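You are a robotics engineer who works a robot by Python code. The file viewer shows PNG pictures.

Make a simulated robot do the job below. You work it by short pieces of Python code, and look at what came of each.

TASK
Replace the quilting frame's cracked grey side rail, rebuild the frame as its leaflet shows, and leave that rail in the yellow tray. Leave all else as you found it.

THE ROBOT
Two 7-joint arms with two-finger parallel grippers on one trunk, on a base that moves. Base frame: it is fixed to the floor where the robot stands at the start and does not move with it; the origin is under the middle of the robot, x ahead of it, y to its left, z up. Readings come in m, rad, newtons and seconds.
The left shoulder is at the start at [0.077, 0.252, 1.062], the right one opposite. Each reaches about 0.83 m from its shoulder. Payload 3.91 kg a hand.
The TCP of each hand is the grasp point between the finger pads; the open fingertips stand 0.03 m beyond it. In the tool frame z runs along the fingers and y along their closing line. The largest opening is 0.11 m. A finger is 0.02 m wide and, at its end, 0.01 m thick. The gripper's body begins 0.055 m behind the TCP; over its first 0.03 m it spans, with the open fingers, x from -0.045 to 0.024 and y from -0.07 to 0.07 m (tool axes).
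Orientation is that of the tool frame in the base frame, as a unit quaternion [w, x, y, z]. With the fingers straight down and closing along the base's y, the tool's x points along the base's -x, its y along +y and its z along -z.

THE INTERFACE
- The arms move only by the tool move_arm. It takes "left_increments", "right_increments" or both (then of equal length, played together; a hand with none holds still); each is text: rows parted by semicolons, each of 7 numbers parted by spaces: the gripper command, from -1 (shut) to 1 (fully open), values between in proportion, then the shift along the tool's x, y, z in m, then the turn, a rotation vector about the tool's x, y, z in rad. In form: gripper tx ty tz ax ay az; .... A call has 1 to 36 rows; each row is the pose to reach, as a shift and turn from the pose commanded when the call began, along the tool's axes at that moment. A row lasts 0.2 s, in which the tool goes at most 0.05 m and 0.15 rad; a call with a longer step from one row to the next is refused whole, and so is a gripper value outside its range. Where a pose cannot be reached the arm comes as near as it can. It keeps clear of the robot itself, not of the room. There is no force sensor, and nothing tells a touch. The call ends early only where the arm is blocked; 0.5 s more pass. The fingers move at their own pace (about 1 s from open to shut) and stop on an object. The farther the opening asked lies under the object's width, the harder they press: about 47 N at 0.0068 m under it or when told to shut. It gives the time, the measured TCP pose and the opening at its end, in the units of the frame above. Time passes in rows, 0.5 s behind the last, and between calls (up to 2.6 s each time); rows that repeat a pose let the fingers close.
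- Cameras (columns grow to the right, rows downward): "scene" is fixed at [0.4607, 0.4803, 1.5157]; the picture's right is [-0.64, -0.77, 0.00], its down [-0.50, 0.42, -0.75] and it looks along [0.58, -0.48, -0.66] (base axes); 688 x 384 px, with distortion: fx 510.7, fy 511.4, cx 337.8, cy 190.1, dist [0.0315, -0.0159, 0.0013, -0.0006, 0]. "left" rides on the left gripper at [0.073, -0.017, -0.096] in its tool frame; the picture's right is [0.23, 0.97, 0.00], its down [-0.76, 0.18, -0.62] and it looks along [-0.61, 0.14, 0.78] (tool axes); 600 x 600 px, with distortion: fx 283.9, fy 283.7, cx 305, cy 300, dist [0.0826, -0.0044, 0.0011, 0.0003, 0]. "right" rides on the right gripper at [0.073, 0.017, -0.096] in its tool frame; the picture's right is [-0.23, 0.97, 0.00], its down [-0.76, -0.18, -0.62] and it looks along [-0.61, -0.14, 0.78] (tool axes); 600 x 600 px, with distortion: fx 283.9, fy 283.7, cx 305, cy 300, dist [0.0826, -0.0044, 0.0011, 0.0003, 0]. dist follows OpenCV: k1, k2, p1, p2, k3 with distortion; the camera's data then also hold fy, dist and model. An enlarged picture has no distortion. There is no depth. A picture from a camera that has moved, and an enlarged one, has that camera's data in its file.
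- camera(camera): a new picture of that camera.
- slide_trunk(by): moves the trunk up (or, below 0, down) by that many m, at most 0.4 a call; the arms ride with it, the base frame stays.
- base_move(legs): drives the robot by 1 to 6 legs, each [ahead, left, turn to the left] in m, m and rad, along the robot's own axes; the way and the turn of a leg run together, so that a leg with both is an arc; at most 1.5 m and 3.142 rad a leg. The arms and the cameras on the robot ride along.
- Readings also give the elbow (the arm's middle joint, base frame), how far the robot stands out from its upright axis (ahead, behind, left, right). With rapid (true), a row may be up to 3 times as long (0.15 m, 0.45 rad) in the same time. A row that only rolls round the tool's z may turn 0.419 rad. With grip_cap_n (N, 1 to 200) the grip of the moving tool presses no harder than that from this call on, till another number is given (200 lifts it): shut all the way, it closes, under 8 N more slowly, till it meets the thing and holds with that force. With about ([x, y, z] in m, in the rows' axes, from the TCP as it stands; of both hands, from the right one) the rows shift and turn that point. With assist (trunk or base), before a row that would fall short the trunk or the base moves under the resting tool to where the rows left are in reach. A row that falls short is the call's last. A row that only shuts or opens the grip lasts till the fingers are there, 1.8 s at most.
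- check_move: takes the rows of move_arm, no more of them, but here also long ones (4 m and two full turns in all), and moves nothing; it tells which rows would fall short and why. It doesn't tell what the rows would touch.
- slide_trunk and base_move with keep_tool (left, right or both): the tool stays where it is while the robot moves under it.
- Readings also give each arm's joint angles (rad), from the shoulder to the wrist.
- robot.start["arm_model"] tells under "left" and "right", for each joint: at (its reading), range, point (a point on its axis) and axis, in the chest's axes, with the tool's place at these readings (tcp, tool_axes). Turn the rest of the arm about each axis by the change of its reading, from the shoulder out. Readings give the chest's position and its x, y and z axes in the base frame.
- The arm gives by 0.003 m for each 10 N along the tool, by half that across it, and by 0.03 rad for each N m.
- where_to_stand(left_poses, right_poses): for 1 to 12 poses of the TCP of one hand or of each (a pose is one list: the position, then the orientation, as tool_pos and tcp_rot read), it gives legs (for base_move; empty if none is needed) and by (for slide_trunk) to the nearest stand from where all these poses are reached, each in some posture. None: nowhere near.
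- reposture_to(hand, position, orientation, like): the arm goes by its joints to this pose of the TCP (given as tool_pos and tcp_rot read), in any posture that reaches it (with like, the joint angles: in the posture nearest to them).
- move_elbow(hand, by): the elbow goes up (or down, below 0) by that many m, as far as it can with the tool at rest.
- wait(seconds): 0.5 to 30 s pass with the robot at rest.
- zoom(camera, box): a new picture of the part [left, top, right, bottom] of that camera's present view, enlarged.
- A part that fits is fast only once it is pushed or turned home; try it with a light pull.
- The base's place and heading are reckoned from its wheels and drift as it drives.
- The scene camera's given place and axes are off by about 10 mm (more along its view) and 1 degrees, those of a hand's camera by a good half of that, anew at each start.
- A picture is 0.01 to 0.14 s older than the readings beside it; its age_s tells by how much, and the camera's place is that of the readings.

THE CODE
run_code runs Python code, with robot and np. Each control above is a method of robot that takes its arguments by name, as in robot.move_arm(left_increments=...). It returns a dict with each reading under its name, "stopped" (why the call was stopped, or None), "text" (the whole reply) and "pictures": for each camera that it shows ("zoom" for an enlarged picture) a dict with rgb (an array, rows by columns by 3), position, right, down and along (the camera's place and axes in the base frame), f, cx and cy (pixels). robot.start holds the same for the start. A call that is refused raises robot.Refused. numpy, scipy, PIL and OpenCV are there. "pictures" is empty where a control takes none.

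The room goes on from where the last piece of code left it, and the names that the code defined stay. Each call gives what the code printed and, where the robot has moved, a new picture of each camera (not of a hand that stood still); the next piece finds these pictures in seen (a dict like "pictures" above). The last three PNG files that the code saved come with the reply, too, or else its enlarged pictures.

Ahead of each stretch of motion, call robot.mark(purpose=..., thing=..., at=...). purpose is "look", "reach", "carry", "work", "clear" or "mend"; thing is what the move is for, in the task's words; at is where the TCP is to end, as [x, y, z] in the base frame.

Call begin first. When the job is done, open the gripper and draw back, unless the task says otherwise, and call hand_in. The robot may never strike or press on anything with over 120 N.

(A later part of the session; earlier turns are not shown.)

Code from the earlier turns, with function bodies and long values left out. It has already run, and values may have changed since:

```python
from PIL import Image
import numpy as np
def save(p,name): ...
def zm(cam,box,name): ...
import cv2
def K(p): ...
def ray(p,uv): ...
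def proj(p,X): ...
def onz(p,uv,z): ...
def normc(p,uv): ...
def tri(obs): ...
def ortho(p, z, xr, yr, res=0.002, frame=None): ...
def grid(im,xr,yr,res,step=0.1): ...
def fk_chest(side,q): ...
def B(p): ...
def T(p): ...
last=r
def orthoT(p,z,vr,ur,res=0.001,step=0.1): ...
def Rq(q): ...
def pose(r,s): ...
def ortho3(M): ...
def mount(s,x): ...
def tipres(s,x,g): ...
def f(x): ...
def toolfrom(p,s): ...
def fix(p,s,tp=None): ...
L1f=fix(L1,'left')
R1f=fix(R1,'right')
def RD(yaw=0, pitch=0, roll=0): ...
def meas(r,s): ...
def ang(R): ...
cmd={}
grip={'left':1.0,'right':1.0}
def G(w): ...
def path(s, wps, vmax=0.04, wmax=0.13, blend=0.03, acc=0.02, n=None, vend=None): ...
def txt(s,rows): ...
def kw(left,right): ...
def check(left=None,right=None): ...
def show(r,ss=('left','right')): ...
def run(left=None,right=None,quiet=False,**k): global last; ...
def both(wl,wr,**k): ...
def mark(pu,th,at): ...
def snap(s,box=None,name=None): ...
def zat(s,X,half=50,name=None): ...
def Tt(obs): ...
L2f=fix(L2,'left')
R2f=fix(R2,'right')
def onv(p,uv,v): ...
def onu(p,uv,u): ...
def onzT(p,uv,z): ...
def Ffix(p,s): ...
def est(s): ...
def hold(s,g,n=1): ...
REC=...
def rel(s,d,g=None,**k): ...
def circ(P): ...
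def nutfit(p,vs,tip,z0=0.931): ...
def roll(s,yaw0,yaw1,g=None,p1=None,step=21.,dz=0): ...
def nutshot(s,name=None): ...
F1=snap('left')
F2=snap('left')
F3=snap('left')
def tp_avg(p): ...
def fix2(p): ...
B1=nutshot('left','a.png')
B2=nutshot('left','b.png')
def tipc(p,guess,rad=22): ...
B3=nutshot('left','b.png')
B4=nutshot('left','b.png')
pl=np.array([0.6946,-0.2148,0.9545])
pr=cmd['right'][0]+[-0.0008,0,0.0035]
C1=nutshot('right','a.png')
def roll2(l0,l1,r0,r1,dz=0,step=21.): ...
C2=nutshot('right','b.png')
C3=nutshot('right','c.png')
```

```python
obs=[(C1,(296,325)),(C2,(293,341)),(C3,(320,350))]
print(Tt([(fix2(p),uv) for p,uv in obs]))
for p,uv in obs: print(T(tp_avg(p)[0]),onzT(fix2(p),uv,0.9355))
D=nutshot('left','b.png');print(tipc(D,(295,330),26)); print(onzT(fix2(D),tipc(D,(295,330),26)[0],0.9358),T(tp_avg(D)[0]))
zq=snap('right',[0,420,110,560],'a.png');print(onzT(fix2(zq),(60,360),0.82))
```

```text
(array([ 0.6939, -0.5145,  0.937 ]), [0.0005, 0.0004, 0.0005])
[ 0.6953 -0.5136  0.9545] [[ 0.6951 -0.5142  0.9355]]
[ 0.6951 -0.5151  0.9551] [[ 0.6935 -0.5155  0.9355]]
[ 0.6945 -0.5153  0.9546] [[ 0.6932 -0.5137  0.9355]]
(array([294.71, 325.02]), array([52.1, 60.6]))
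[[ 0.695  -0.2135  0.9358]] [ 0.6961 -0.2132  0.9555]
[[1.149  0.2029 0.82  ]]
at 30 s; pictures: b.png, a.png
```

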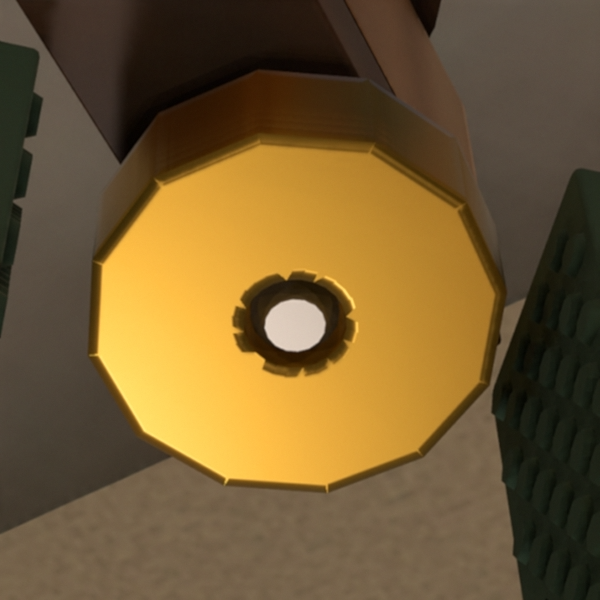

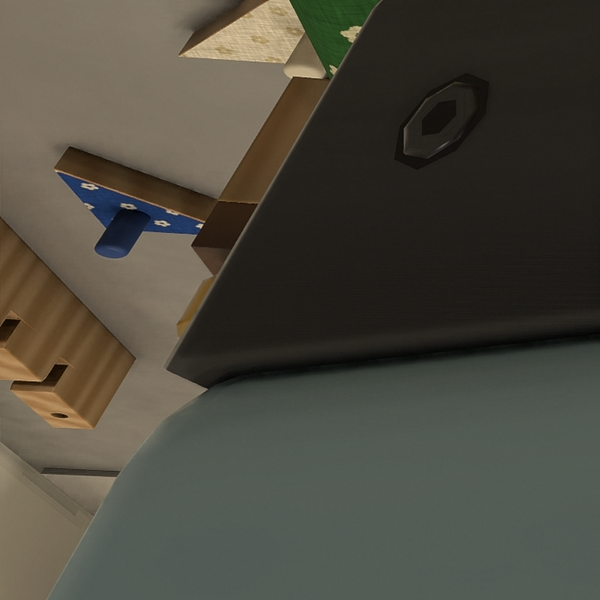

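```python
PL=np.array([0.6938,-0.2153,0.9545]);PR=cmd['right'][0]+[-0.0008,0.0006,0]
def tips():
    out=[]
    for s,g,n in (('left',(285,335),'a.png'),('right',(305,345),'b.png')):
        out.append(nutshot(s))
    Image.fromarray(np.hstack([o['rgb'] for o in out])).save('a.png');return out
def lifted(rows,dz):
    return [(p+[0,0,dz*min(1,(i+1)/4)],R,g) for i,(p,R,g) in enumerate(rows)]
run([(PL,cmd['left'][1],G(0.036)),(PL,cmd['left'][1],-1)],[(PR,cmd['right'][1],G(0.036)),(PR,cmd['right'][1],-1)])
print(last['left_width'],last['right_width']);o0=tips()
l,r_=roll2(-222,78,-245,55,dz=0.0008)
run(lifted(l,0.0015),lifted(r_,0.0005));o1=tips()
Image.fromarray(np.vstack([np.hstack([o['rgb'] for o in oo]) for oo in (o0,o1)])).save('a.png')
```

```text
left t=31.1 pos [ 0.6962 -0.2147  0.9552] err mm [2.4 0.6 0.7] ang [  0.22   0.13 138.08] w 0.0263 q [2.18, 0.726, -1.342, 2.143, 1.742, -1.766, -2.416]
 right t=31.1 pos [ 0.6944 -0.5141  0.9552] err mm [1.  0.7 1.2] ang [ -0.03   0.11 114.67] w 0.0253 q [2.641, 0.667, -1.869, 2.119, -1.222, 1.396, 2.484]
0.0263 0.0253
 left t=34.8 pos [ 0.6961 -0.2137  0.9552] err mm [ 2.3  1.6 -1.6] ang [-0.03 -0.16 78.12] w 0.0263 q [2.456, 0.738, -1.656, 2.143, 1.84, -1.553, 2.773]
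 right t=34.8 pos [ 0.6947 -0.5144  0.9545] err mm [ 1.3  0.4 -0.8] ang [-0.08  0.08 55.21] w 0.0247 q [2.276, 0.693, -1.457, 2.119, -1.372, 1.689, -2.679]
at 35 s; pictures: scene, right, left, a.png
```

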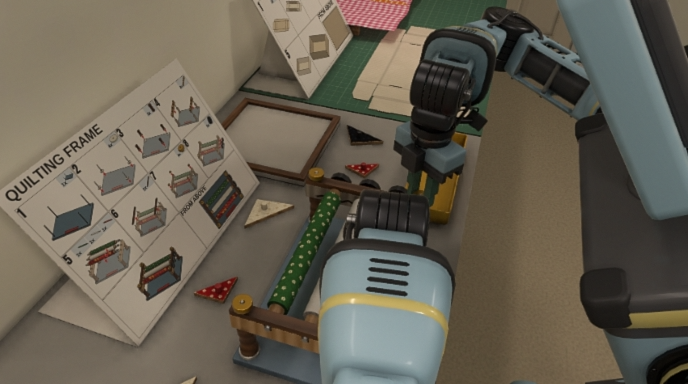

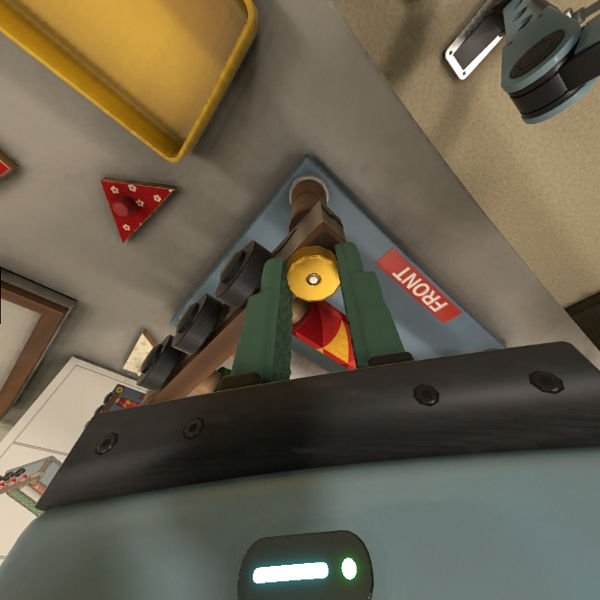

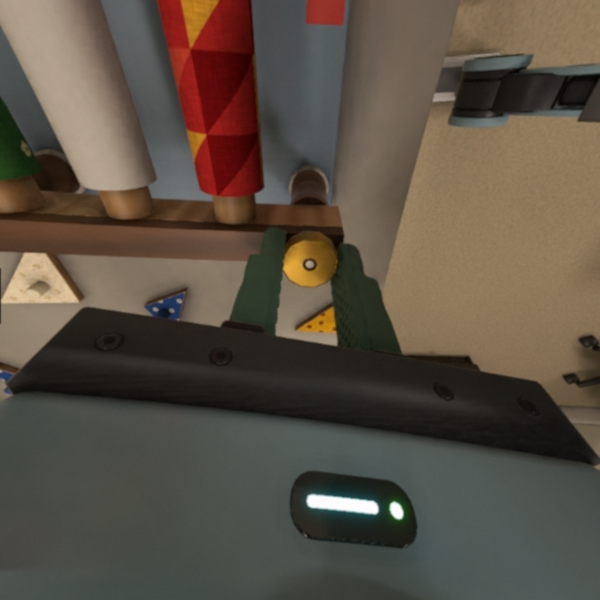

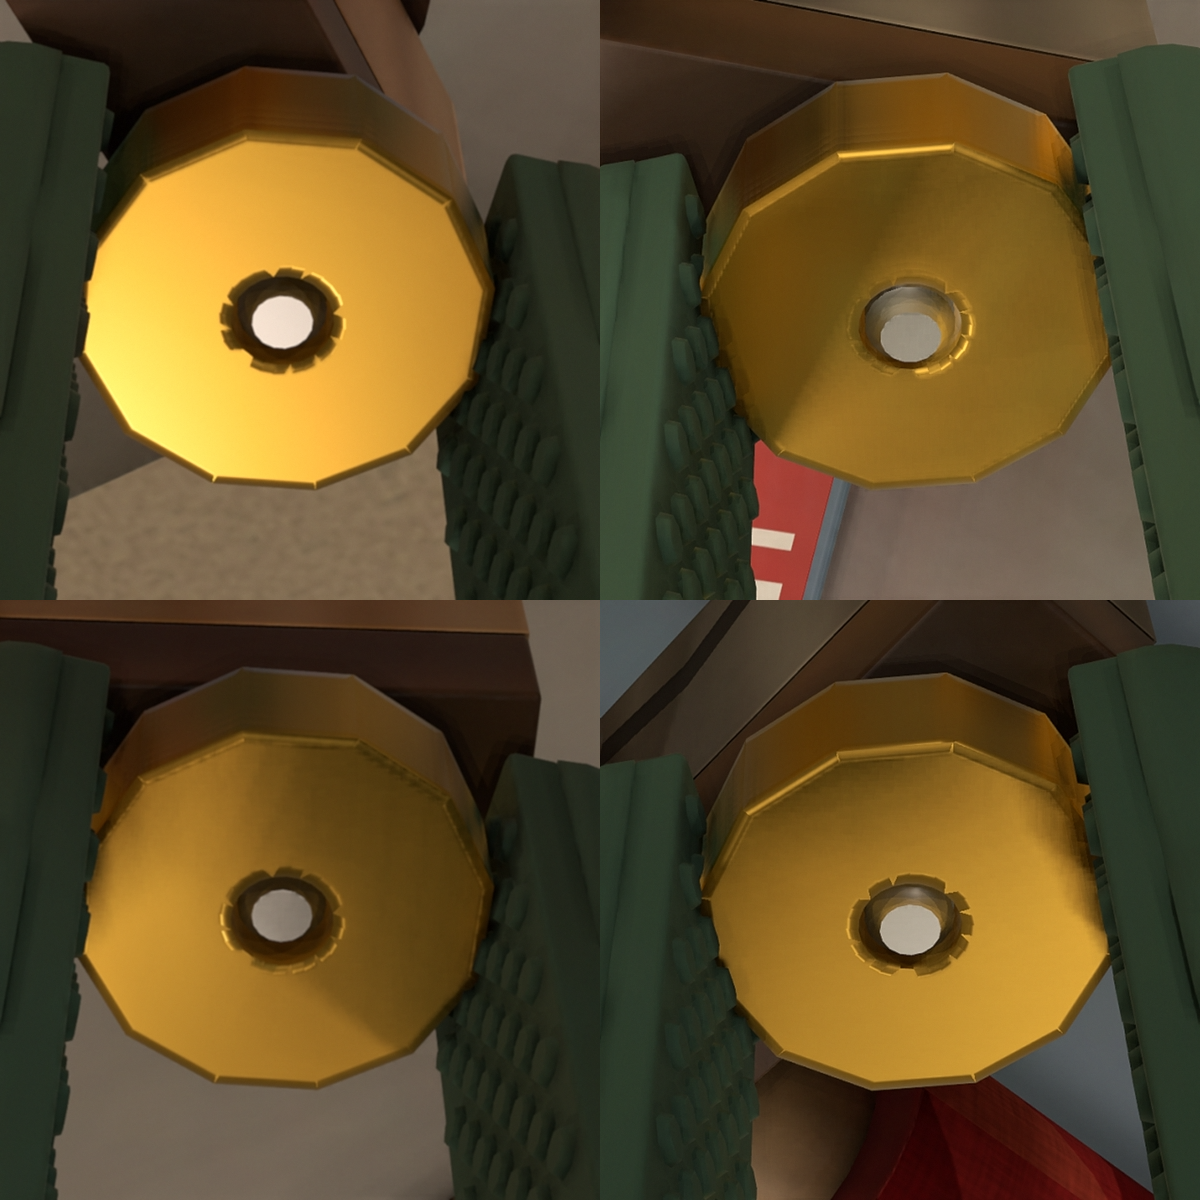

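```python
def findtip(p,guess=None):
    im=np.asarray(p['rgb']).astype(float)
    im=cv2.GaussianBlur(im,(0,0),2)
    sc=im[...,2]-0.35*im[...,0]   # steel is bluer than brass
    sc=cv2.GaussianBlur(sc,(0,0),12)
    m=np.full(sc.shape,-1e9);m[200:400,220:380]=0
    y,x=np.unravel_index(np.argmax(sc+m),sc.shape)
    return tipc(p,(x,y),26)[0]
print([findtip(o) for o in o0],[findtip(o) for o in o1])
TURN={'left':685,'right':300}
YW={'left':(-222,78),'right':(-245,55)}
ZC={'left':PL.copy()+[0,0,0.0008],'right':PR.copy()+[0,0,0.0008]}
def rewind(sides,op=0.036):
    rows={}
    for s in sides:
        a,b=YW[s];p=ZC[s];Rc=cmd[s][1]
        rr=[(p,Rc,grip[s]),(p,Rc,G(op))]
        n=14;w=np.ones(n);w[0]=w[-1]=0.5;f_=np.cumsum(w)/w.sum()
        rr+=[(p,RD(b+(a-b)*t),G(op)) for t in f_]+[(p,RD(a),-1)]
        rows[s]=rr
    run(**rows,quiet=True)
def stroke(sides,pull=0.0015):
    s0={s:nutshot(s) for s in sides}
    rows={s:lifted(roll(s,*YW[s],dz=0.0008,step=22),pull) for s in sides}
    run(**rows);s1={s:nutshot(s) for s in sides};res={}
    for s in sides:
        ZC[s]=ZC[s]+[0,0,0.0008];TURN[s]+=300
        a,b=findtip(s0[s]),findtip(s1[s]);res[s]=a[1]-b[1];print(s,TURN[s],a,b,round(res[s],1))
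    Image.fromarray(np.vstack([np.hstack([x[s]['rgb'] for s in sides]) for x in (s0,s1)])).save('a.png')
    return res
rewind(['left','right']);stroke(['left','right'])
```

```text
[array([281.97, 321.74]), array([311.35, 334.73])] [array([281.42, 315.41]), array([309.92, 329.43])]
 left t=42.4 pos [ 0.6956 -0.2142  0.9562] err mm [ 1.8  1.1 -1.4] ang [-0.06  0.1  78.12] w 0.0266 q [2.452, 0.74, -1.66, 2.147, 1.836, -1.548, 2.773]
 right t=42.4 pos [ 0.6933 -0.5137  0.9568] err mm [-0.1  1.1 -0.3] ang [ 0.   -0.16 55.13] w 0.0265 q [2.255, 0.693, -1.436, 2.119, -1.379, 1.698, -2.676]
left 985 [281.85 320.33] [281.63 312.66] 7.7
right 600 [307.89 308.48] [305.98 303.33] 5.2
at 42 s; pictures: scene, a.png
```

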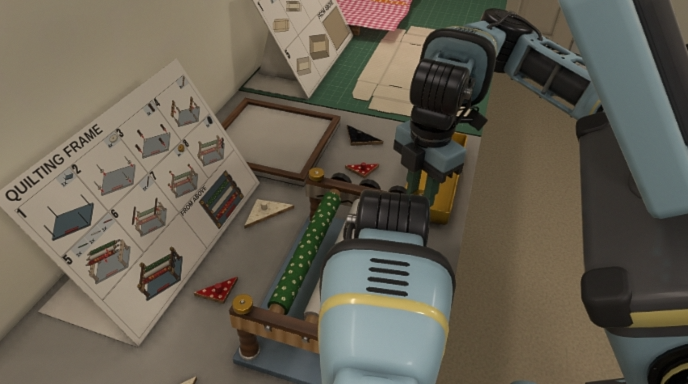

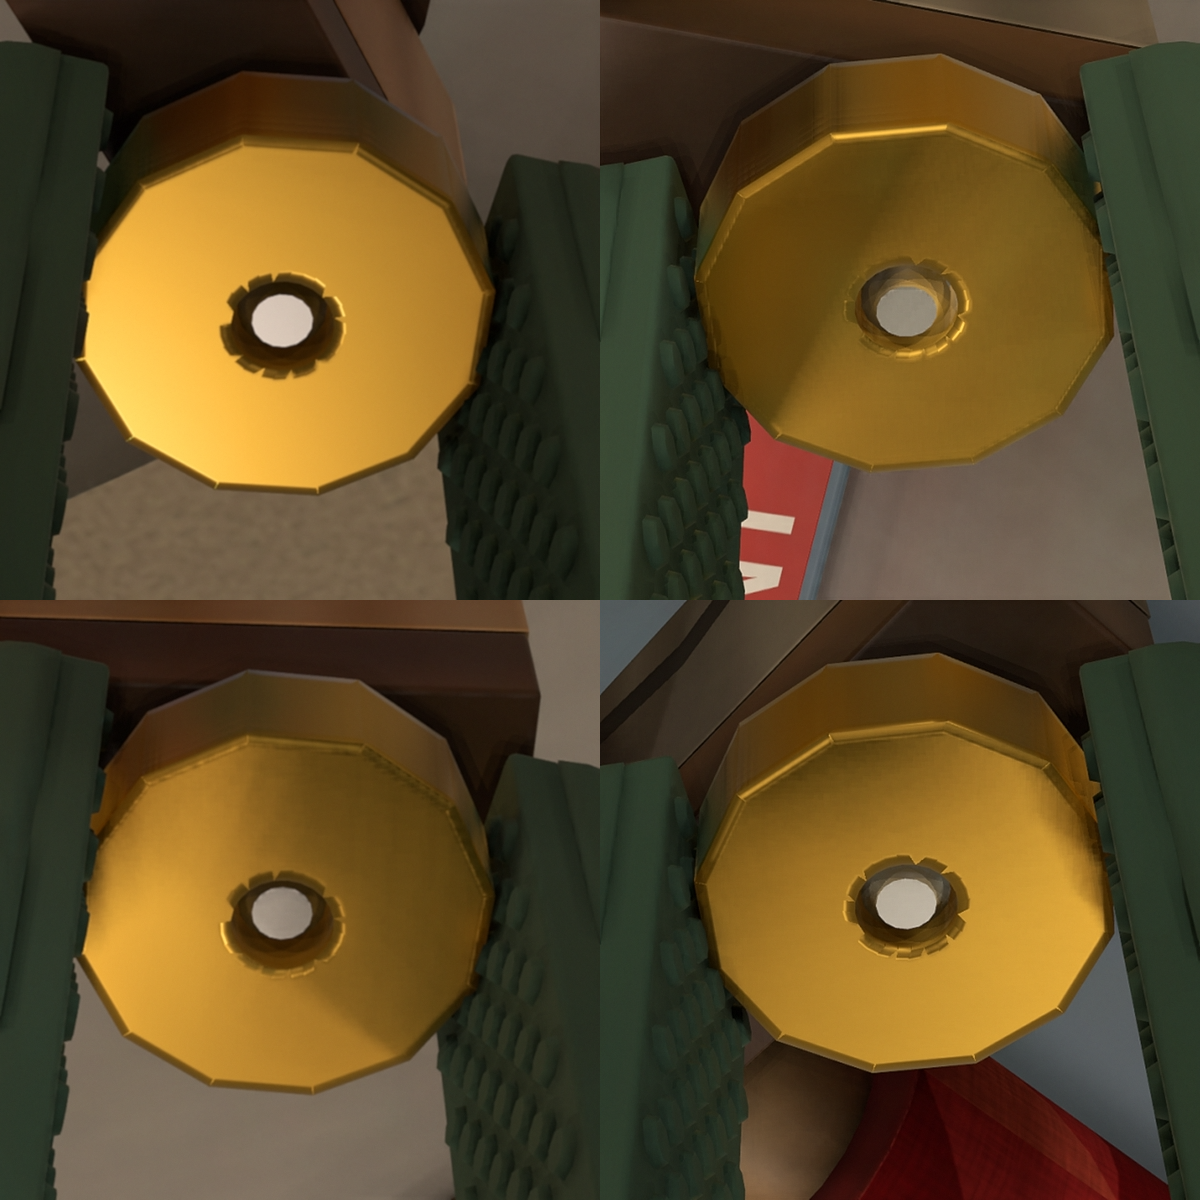

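```python
for i in range(3):
    rewind(['left','right']);res=stroke(['left','right'])
    if max(res.values())>10.5 or min(res.values())<3.5: break
```

```text
left t=50.6 pos [ 0.6964 -0.2149  0.9569] err mm [ 2.6  0.4 -1.5] ang [ 0.06 -0.09 77.86] w 0.025 q [2.461, 0.737, -1.672, 2.14, 1.843, -1.543, 2.768]
 right t=50.6 pos [ 0.6935 -0.5142  0.9574] err mm [ 0.1  0.6 -0.5] ang [-0.25  0.24 54.96] w 0.0265 q [2.257, 0.691, -1.443, 2.117, -1.379, 1.7, -2.676]
left 1285 [280.3  311.64] [285.11 307.94] 3.7
right 900 [312.16 331.69] [310.47 324.09] 7.6
 left t=58.4 pos [ 0.6963 -0.2137  0.9605] err mm [2.5 1.6 1.3] ang [ 0.    0.   78.37] w 0.0265 q [2.452, 0.735, -1.658, 2.138, 1.841, -1.553, 2.775]
 right t=58.4 pos [ 0.6936 -0.5153  0.9576] err mm [ 0.2 -0.5 -1.1] ang [ 0.08 -0.08 54.97] w 0.0248 q [2.238, 0.689, -1.417, 2.115, -1.386, 1.714, -2.674]
left 1585 [284.05 317.96] [286.67 295.12] 22.8
right 1200 [309.98 306.36] [307.53 299.97] 6.4
at 58 s; pictures: scene, left, a.png
```

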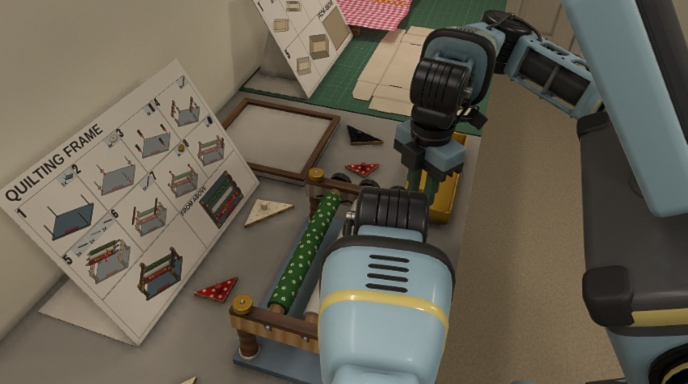

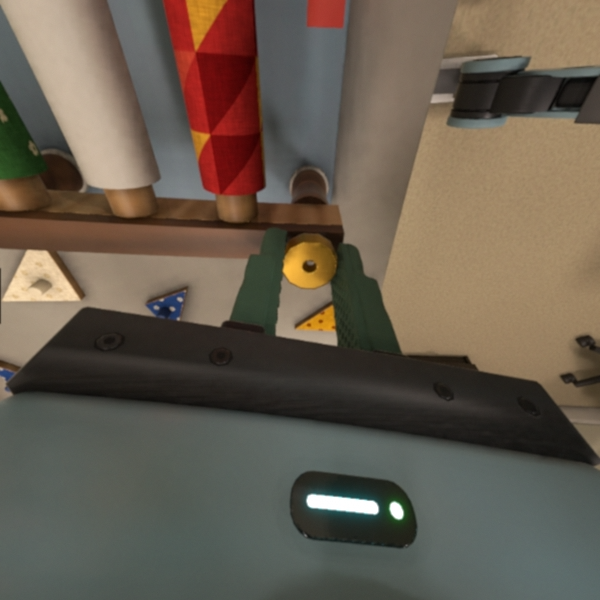

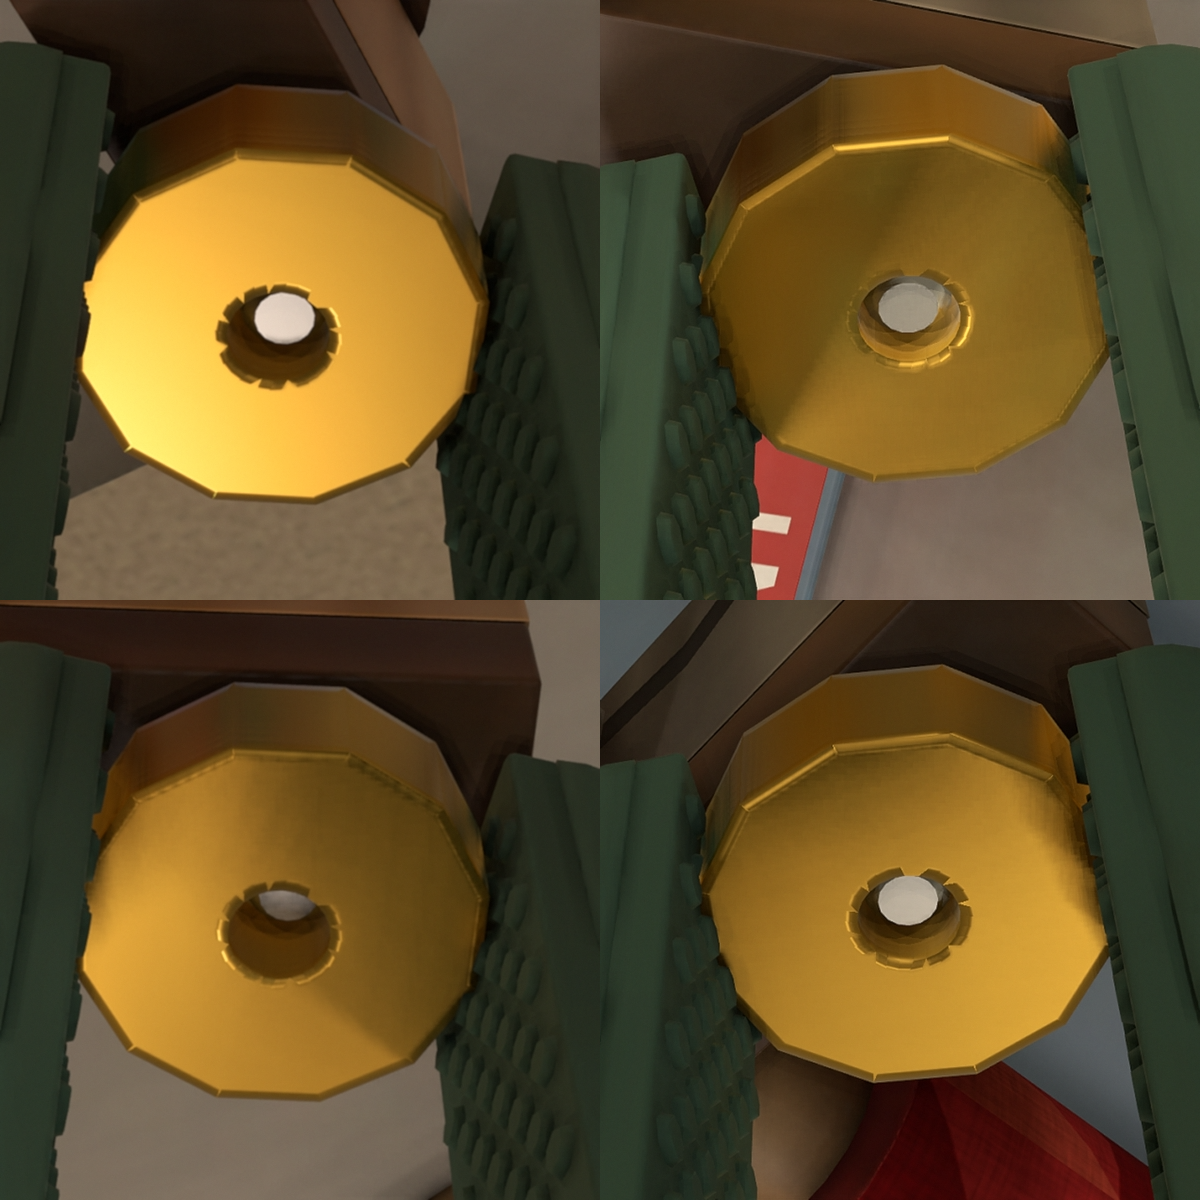

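```python
REC['nutFL2']=dict(cmd=cmd['left'][0].copy(),est=est('left'),z=nutshot('left'))
F4=snap('left')
vr=(0.58,1.08);ur=(-0.25,0.25)
ims=[orthoT(p,0.808,vr,ur,res=0.001,step=0.05) for p in (L1f,L2f,fix2(F2),fix2(F3),fix2(F4),fix2(F1))]
Image.fromarray(np.vstack([np.hstack(ims[:3]),np.hstack(ims[3:])])).save('a.png')
```

```text
at 58 s; pictures: a.png
```

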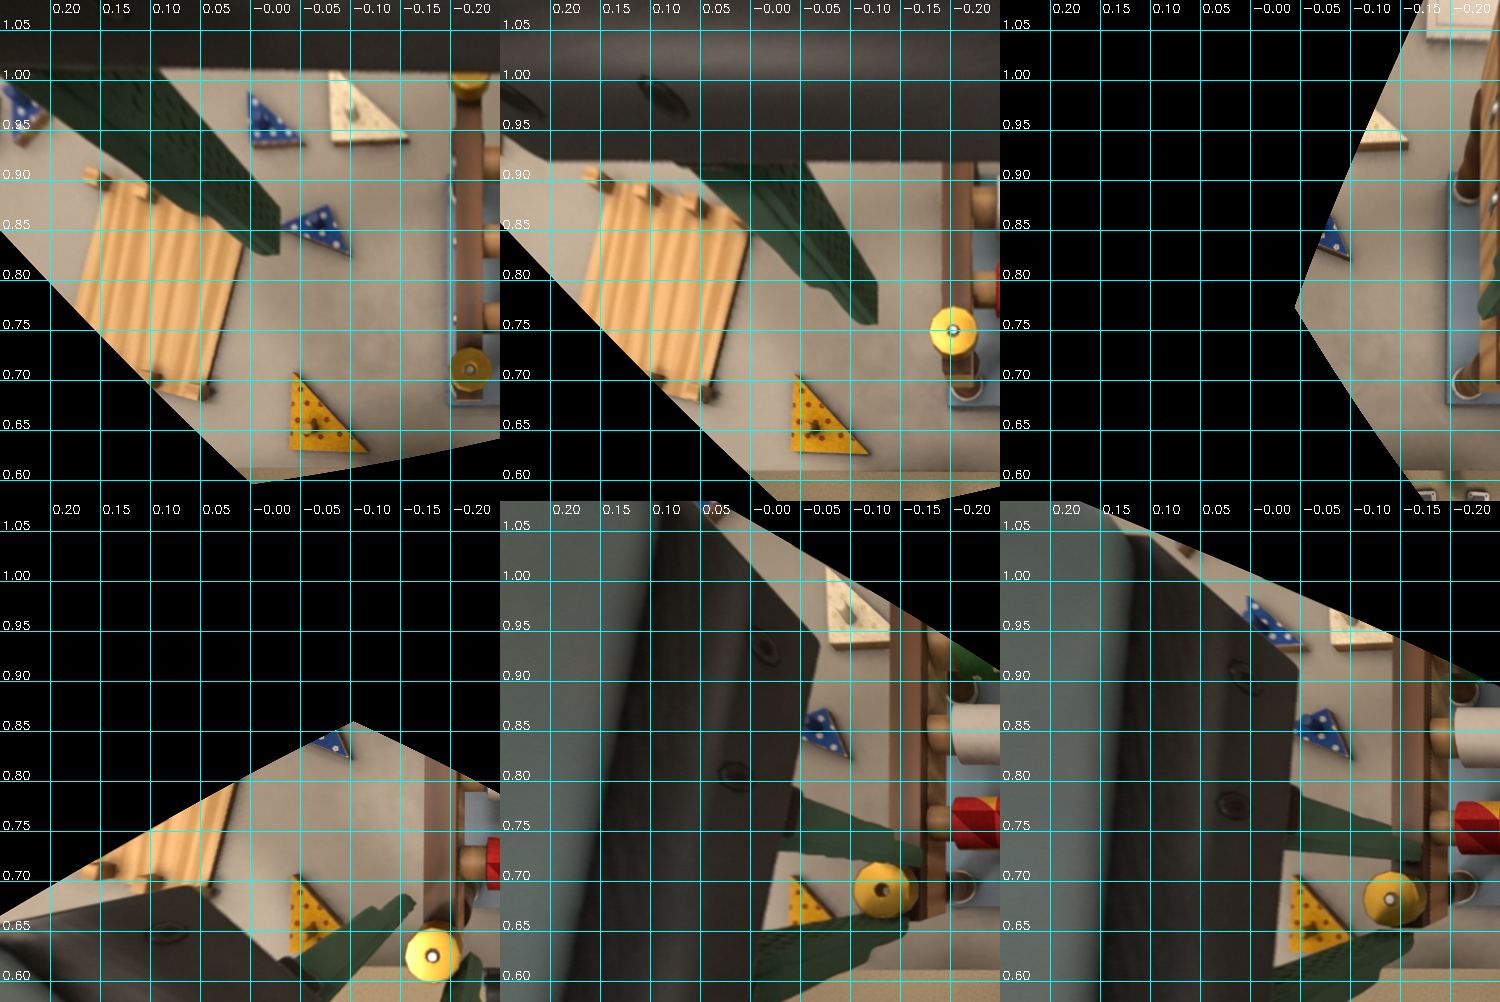

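```python
G4=snap('right')
vr=(0.58,1.08);ur=(-1.0,-0.45)
ims=[orthoT(p,0.808,vr,ur,res=0.001,step=0.05) for p in (R1f,R2f,fix2(G4))]
Image.fromarray(np.hstack(ims)).save('a.png')
```

```text
at 58 s; pictures: a.png
```

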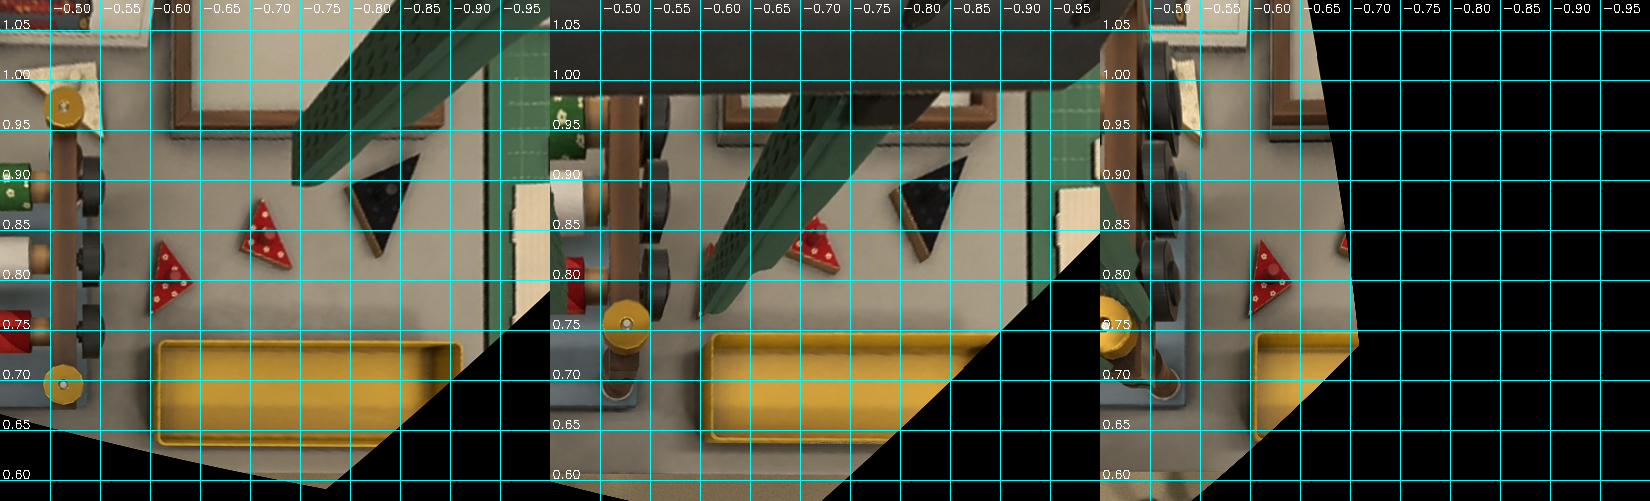

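```python
rewind(['right']);res=stroke(['right'])
```

```text
right t=66.1 pos [ 0.6949 -0.5155  0.9614] err mm [ 1.5 -0.7  1.9] ang [ 0.08 -0.24 54.97] w 0.0261 q [2.267, 0.691, -1.424, 2.114, -1.365, 1.71, -2.677]
right 1500 [308.83 298.58] [297.98 280.57] 18.0
at 66 s; pictures: scene, a.png
```

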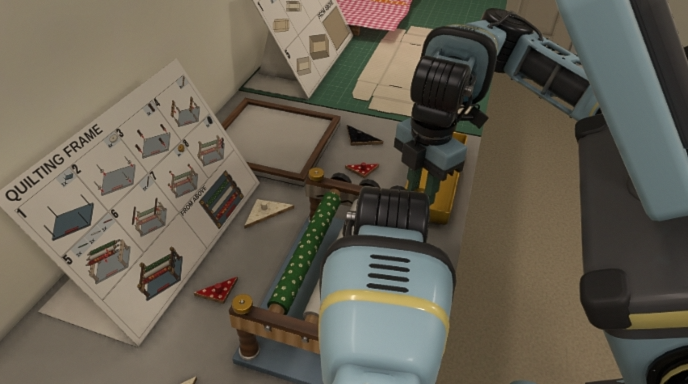

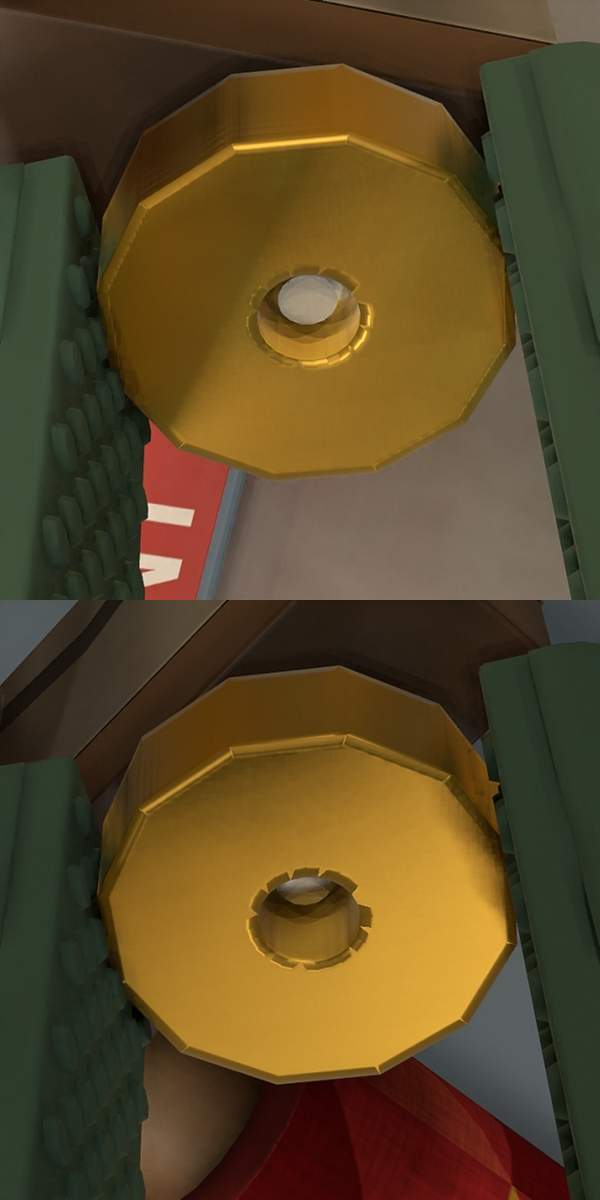

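```python
REC['nutFR2']=dict(cmd=cmd['right'][0].copy(),est=est('right'),z=nutshot('right'))
NL=[np.array([0.785,-0.05,0.8335]),np.array([0.745,-0.055,0.8335])]
NR=[np.array([0.903,-0.658,0.8335]),np.array([0.863,-0.658,0.8335])]
def up(s,z): p=cmd[s][0].copy();p[2]=z;return p
def at(p,z): return np.array([p[0],p[1],z])
mark('carry','front brass nuts',NL[0])
l0,r0=both([(up('left',0.978),None)],[(up('right',0.978),None)],vmax=0.012,acc=0.008)
run(l0,r0)
o=tips()
l,r_=both([(up('left',0.995),None),(at(NL[0],0.985),RD(0)),(at(NL[0],0.845),RD(0))],[(up('right',0.995),None),(at(NR[0],0.985),RD(0)),(at(NR[0],0.845),RD(0))],blend=0.04,vend=0.01)
check(l,r_)
```

```text
left t=67.2 pos [ 0.6964 -0.2144  0.9767] err mm [ 2.6  0.9 -1.3] ang [-0.25 -0.03 78.12] w 0.0265 q [2.513, 0.731, -1.656, 2.121, 1.895, -1.569, 2.758]
 right t=67.2 pos [ 0.6944 -0.5149  0.9797] err mm [ 1.  -0.1  1.7] ang [ 0.08 -0.24 54.97] w 0.0261 q [2.293, 0.684, -1.401, 2.096, -1.328, 1.737, -2.677]
every row is in reach
at 67 s; pictures: scene, right, left, a.png
```

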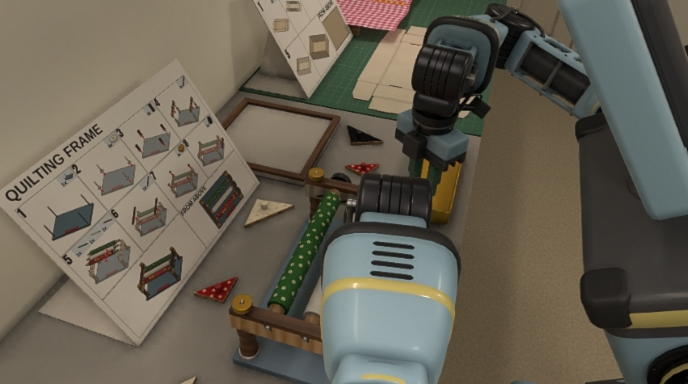

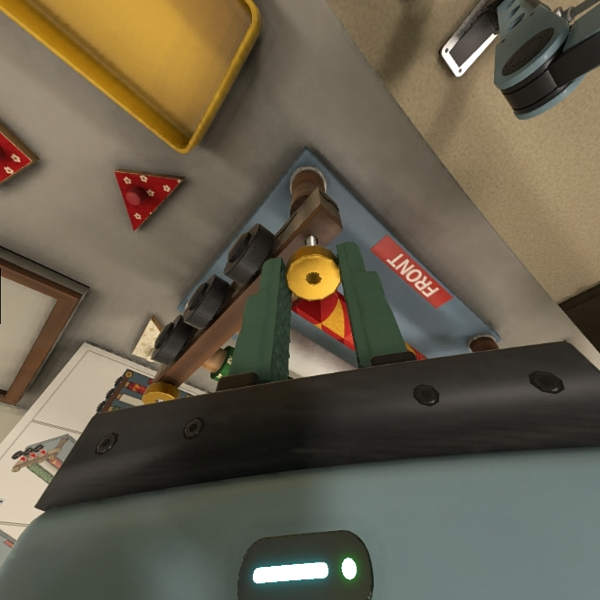

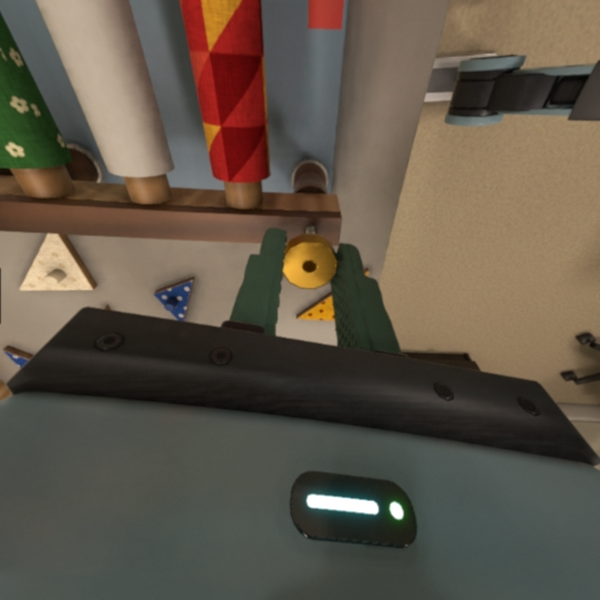

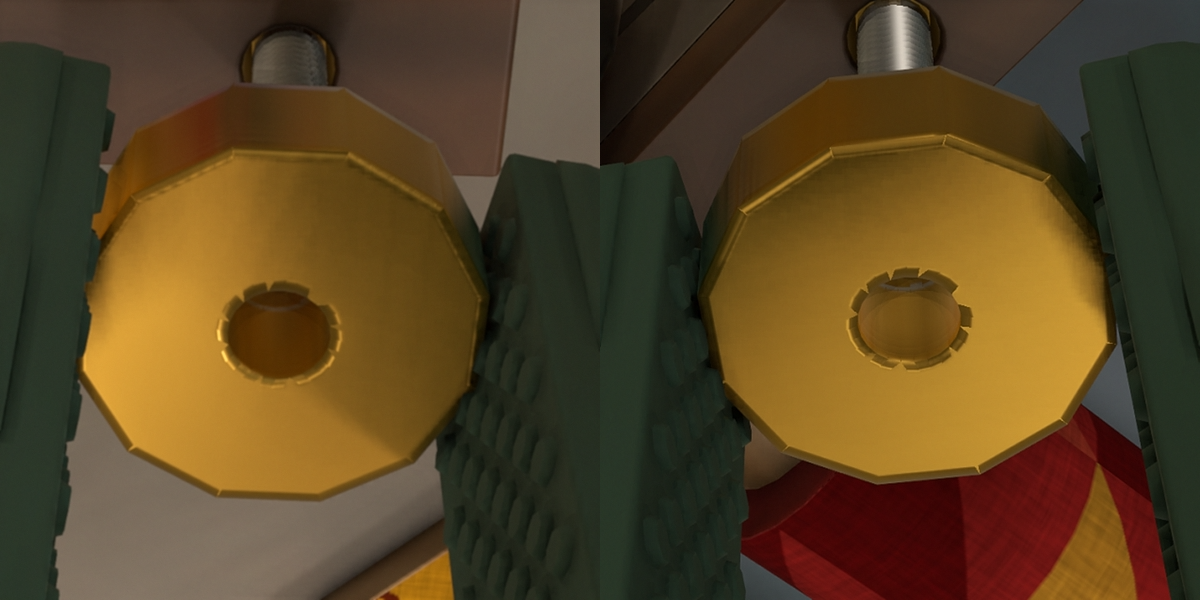

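```python
REC['hovFL']=dict(cmd=cmd['left'][0].copy(),z=o[0]);REC['hovFR']=dict(cmd=cmd['right'][0].copy(),z=o[1])
print(len(l),[np.round(x[0],3) for x in l])
k=next(i for i,x in enumerate(l) if x[0][2]<0.975 and i>3)
run(l[:k+1],r_[:k+1])
def mosaic(s,n=2):
    st_=600//n;return [snap(s,[x,y,x+st_,y+st_]) for y in range(0,450,st_) for x in range(0,600,st_)]
M1=mosaic('left',3);M1r=mosaic('right',3);H1=snap('left','%s'%'' or None,'a.png') if False else snap('left',None,'a.png');H1r=snap('right',None,'b.png')
l,r_=both([(at(NL[0],0.843),RD(0))],[(at(NR[0],0.843),RD(0))],vend=0.01)
run(l,r_)
```

```text
17 [array([ 0.694, -0.215,  0.99 ]), array([ 0.701, -0.203,  0.994]), array([ 0.709, -0.187,  0.993]), array([ 0.718, -0.172,  0.992]), array([ 0.726, -0.157,  0.991]), array([ 0.735, -0.142,  0.991]), array([ 0.743, -0.126,  0.99 ]), array([ 0.751, -0.111,  0.989]), array([ 0.76 , -0.096,  0.988]), array([ 0.768, -0.08 ,  0.987]), array([ 0.777, -0.065,  0.986]), array([ 0.784, -0.051,  0.965]), array([ 0.785, -0.05 ,  0.926]), array([ 0.785, -0.05 ,  0.892]), array([ 0.785, -0.05 ,  0.867]), array([ 0.785, -0.05 ,  0.851]), array([ 0.785, -0.05 ,  0.845])]
 left t=70.2 pos [ 0.7845 -0.0512  0.9633] err mm [ 0.3  0.2 -1.8] ang [-0.03 -0.47  0.65] w 0.0265 q [2.36, 1.03, -1.587, 1.833, 1.726, -1.705, 0.843]
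 right t=70.2 pos [ 0.9033 -0.6571  0.9281] err mm [ 0.3  0.9 -1.2] ang [ 0.08 -0.14  0.07] w 0.0261 q [2.211, 0.651, -1.52, 1.241, -1.545, 1.677, -2.566]
 left t=71.9 pos [ 0.7856 -0.0503  0.8427] err mm [ 0.6 -0.3 -0.3] ang [-0.18 -0.19  0.29] w 0.0265 q [2.166, 1.047, -1.693, 1.868, 1.553, -1.47, 0.843]
 right t=71.9 pos [ 0.9015 -0.6571  0.8442] err mm [-1.5  0.9  1.2] ang [ 0.08 -0.14  0.07] w 0.0261 q [2.091, 0.66, -1.576, 1.262, -1.593, 1.525, -2.56]
at 72 s; pictures: scene, right, left, a.png, b.png
```

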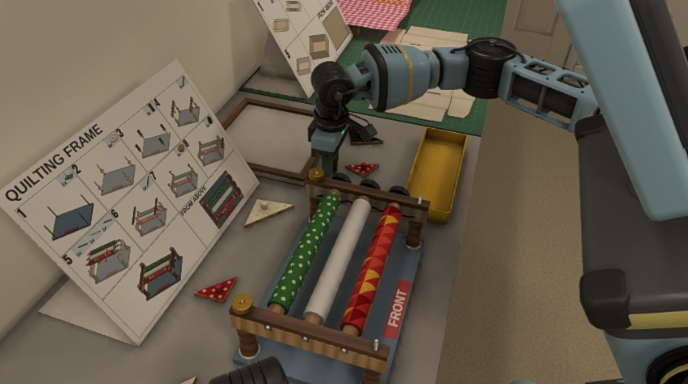

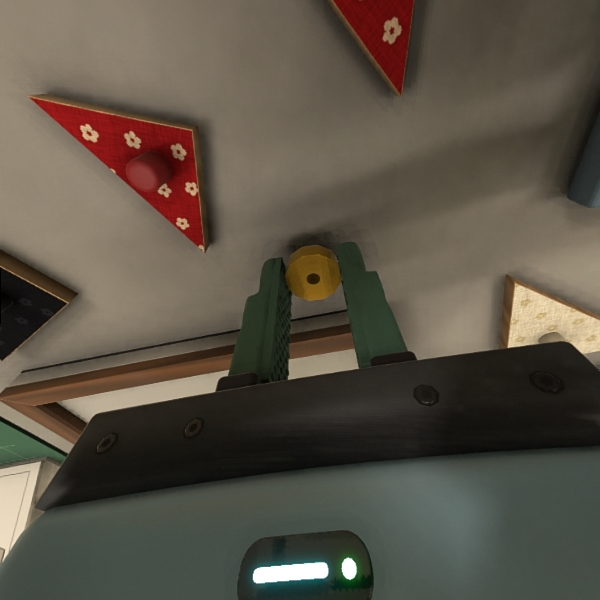

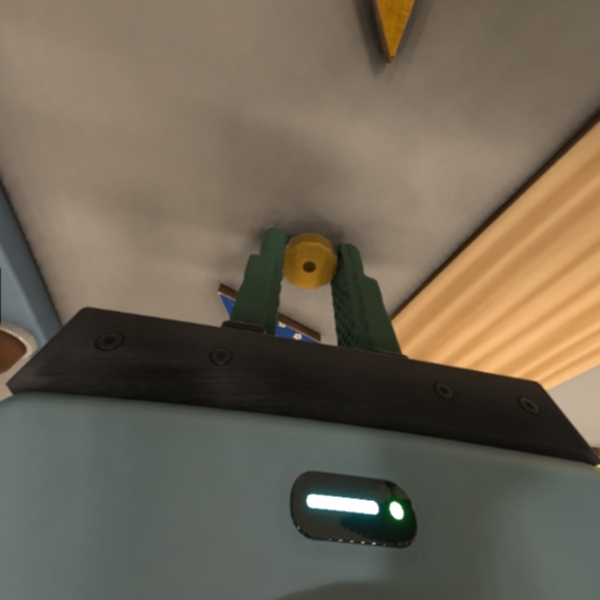

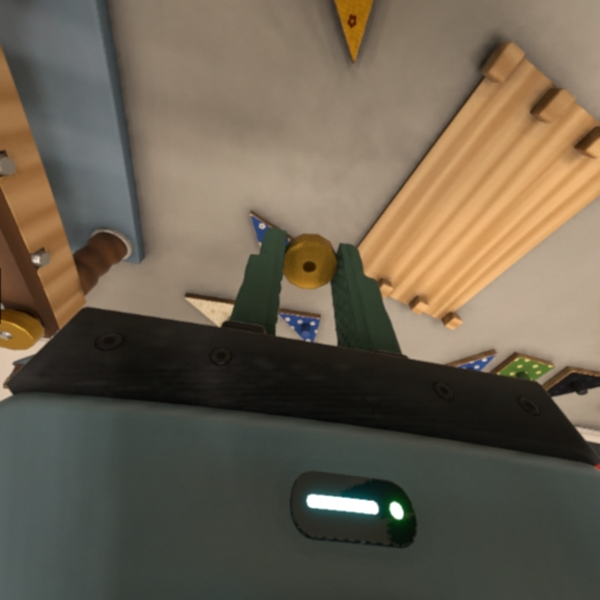

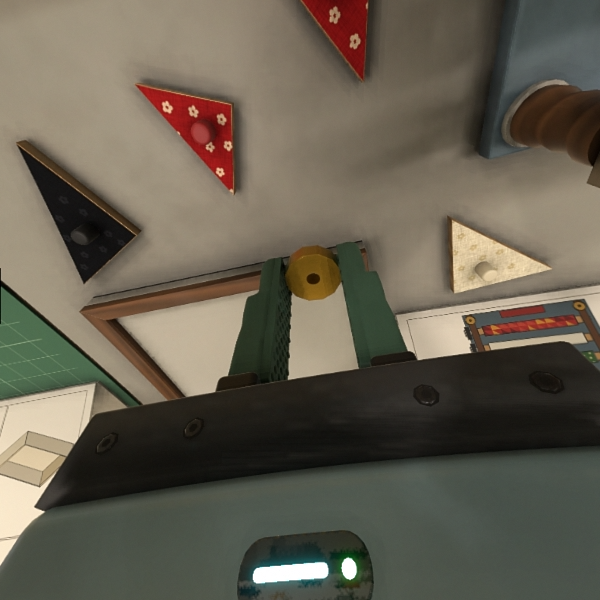

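```python
H2=snap('left');H2r=snap('right')
print(Tt([(fix2(H1r),(136,84)),(fix2(H2r),(30,97))]),Tt([(fix2(H1r),(234,194)),(fix2(H2r),(204,251))]),Tt([(fix2(H1r),(363,80)),(fix2(H2r),(402,95))]),Tt([(fix2(H1r),(451,218)),(fix2(H2r),(515,284))]))
print('bottom',Tt([(fix2(H1r),(451,216)),(fix2(H2r),(506,275))]))
print(Tt([(fix2(H1),(353,62)),(fix2(H2),(391,63))]),Tt([(fix2(H1),(251,214)),(fix2(H2),(218,292))]),Tt([(fix2(H1),(252,210)),(fix2(H2),(221,284))]))
zq=snap('right',[470,250,570,350],'a.png');zq2=snap('left',[195,260,275,340],'b.png')
```

```text
(array([ 0.8148, -0.7408,  0.8061]), [0.0008, 0.0008]) (array([ 0.8862, -0.7126,  0.8011]), [0.0008, 0.0008]) (array([ 0.8428, -0.6108,  0.806 ]), [0.0005, 0.0005]) (array([ 0.9433, -0.5537,  0.8067]), [0.0001, 0.0001])
bottom (array([ 0.9524, -0.5459,  0.7867]), [0.0006, 0.0006])
(array([ 0.7087, -0.0397,  0.8047]), [0.0009, 0.0009]) (array([ 0.8262, -0.0948,  0.8093]), [0.0006, 0.0006]) (array([ 0.8252, -0.0949,  0.8025]), [0.0004, 0.0004])
at 72 s; pictures: a.png, b.png
```

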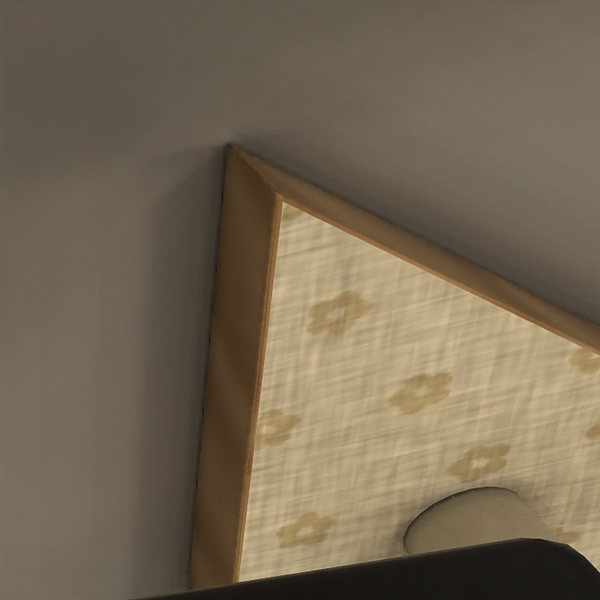

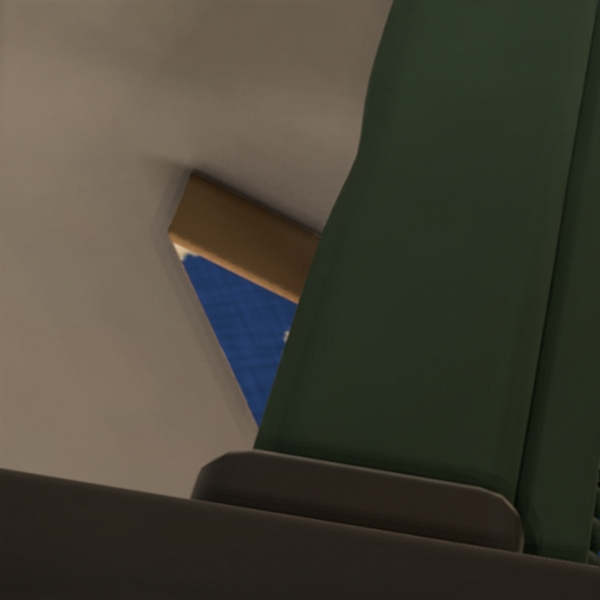

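```python
NL[0][2]=0.832;NR[0][2]=0.8315
l,r_=both([(NL[0],None)],[(NR[0],None)],vmax=0.005,acc=0.004)
run(l,r_);o=tips();print(est('left')[0],est('right')[0])
```

```text
left t=72.9 pos [ 0.7862 -0.05    0.8321] err mm [1.2 0.  0.1] ang [-0.18 -0.19  0.29] w 0.0265 q [2.145, 1.045, -1.698, 1.862, 1.538, -1.45, 0.841]
 right t=72.9 pos [ 0.9031 -0.6589  0.8326] err mm [ 0.1 -0.9  1.1] ang [ 0.04 -0.25 -0.07] w 0.0261 q [2.073, 0.658, -1.58, 1.255, -1.604, 1.506, -2.562]
[ 0.7859 -0.0498  0.8323] [ 0.9033 -0.6584  0.8333]
at 73 s; pictures: scene, right, left, a.png
```

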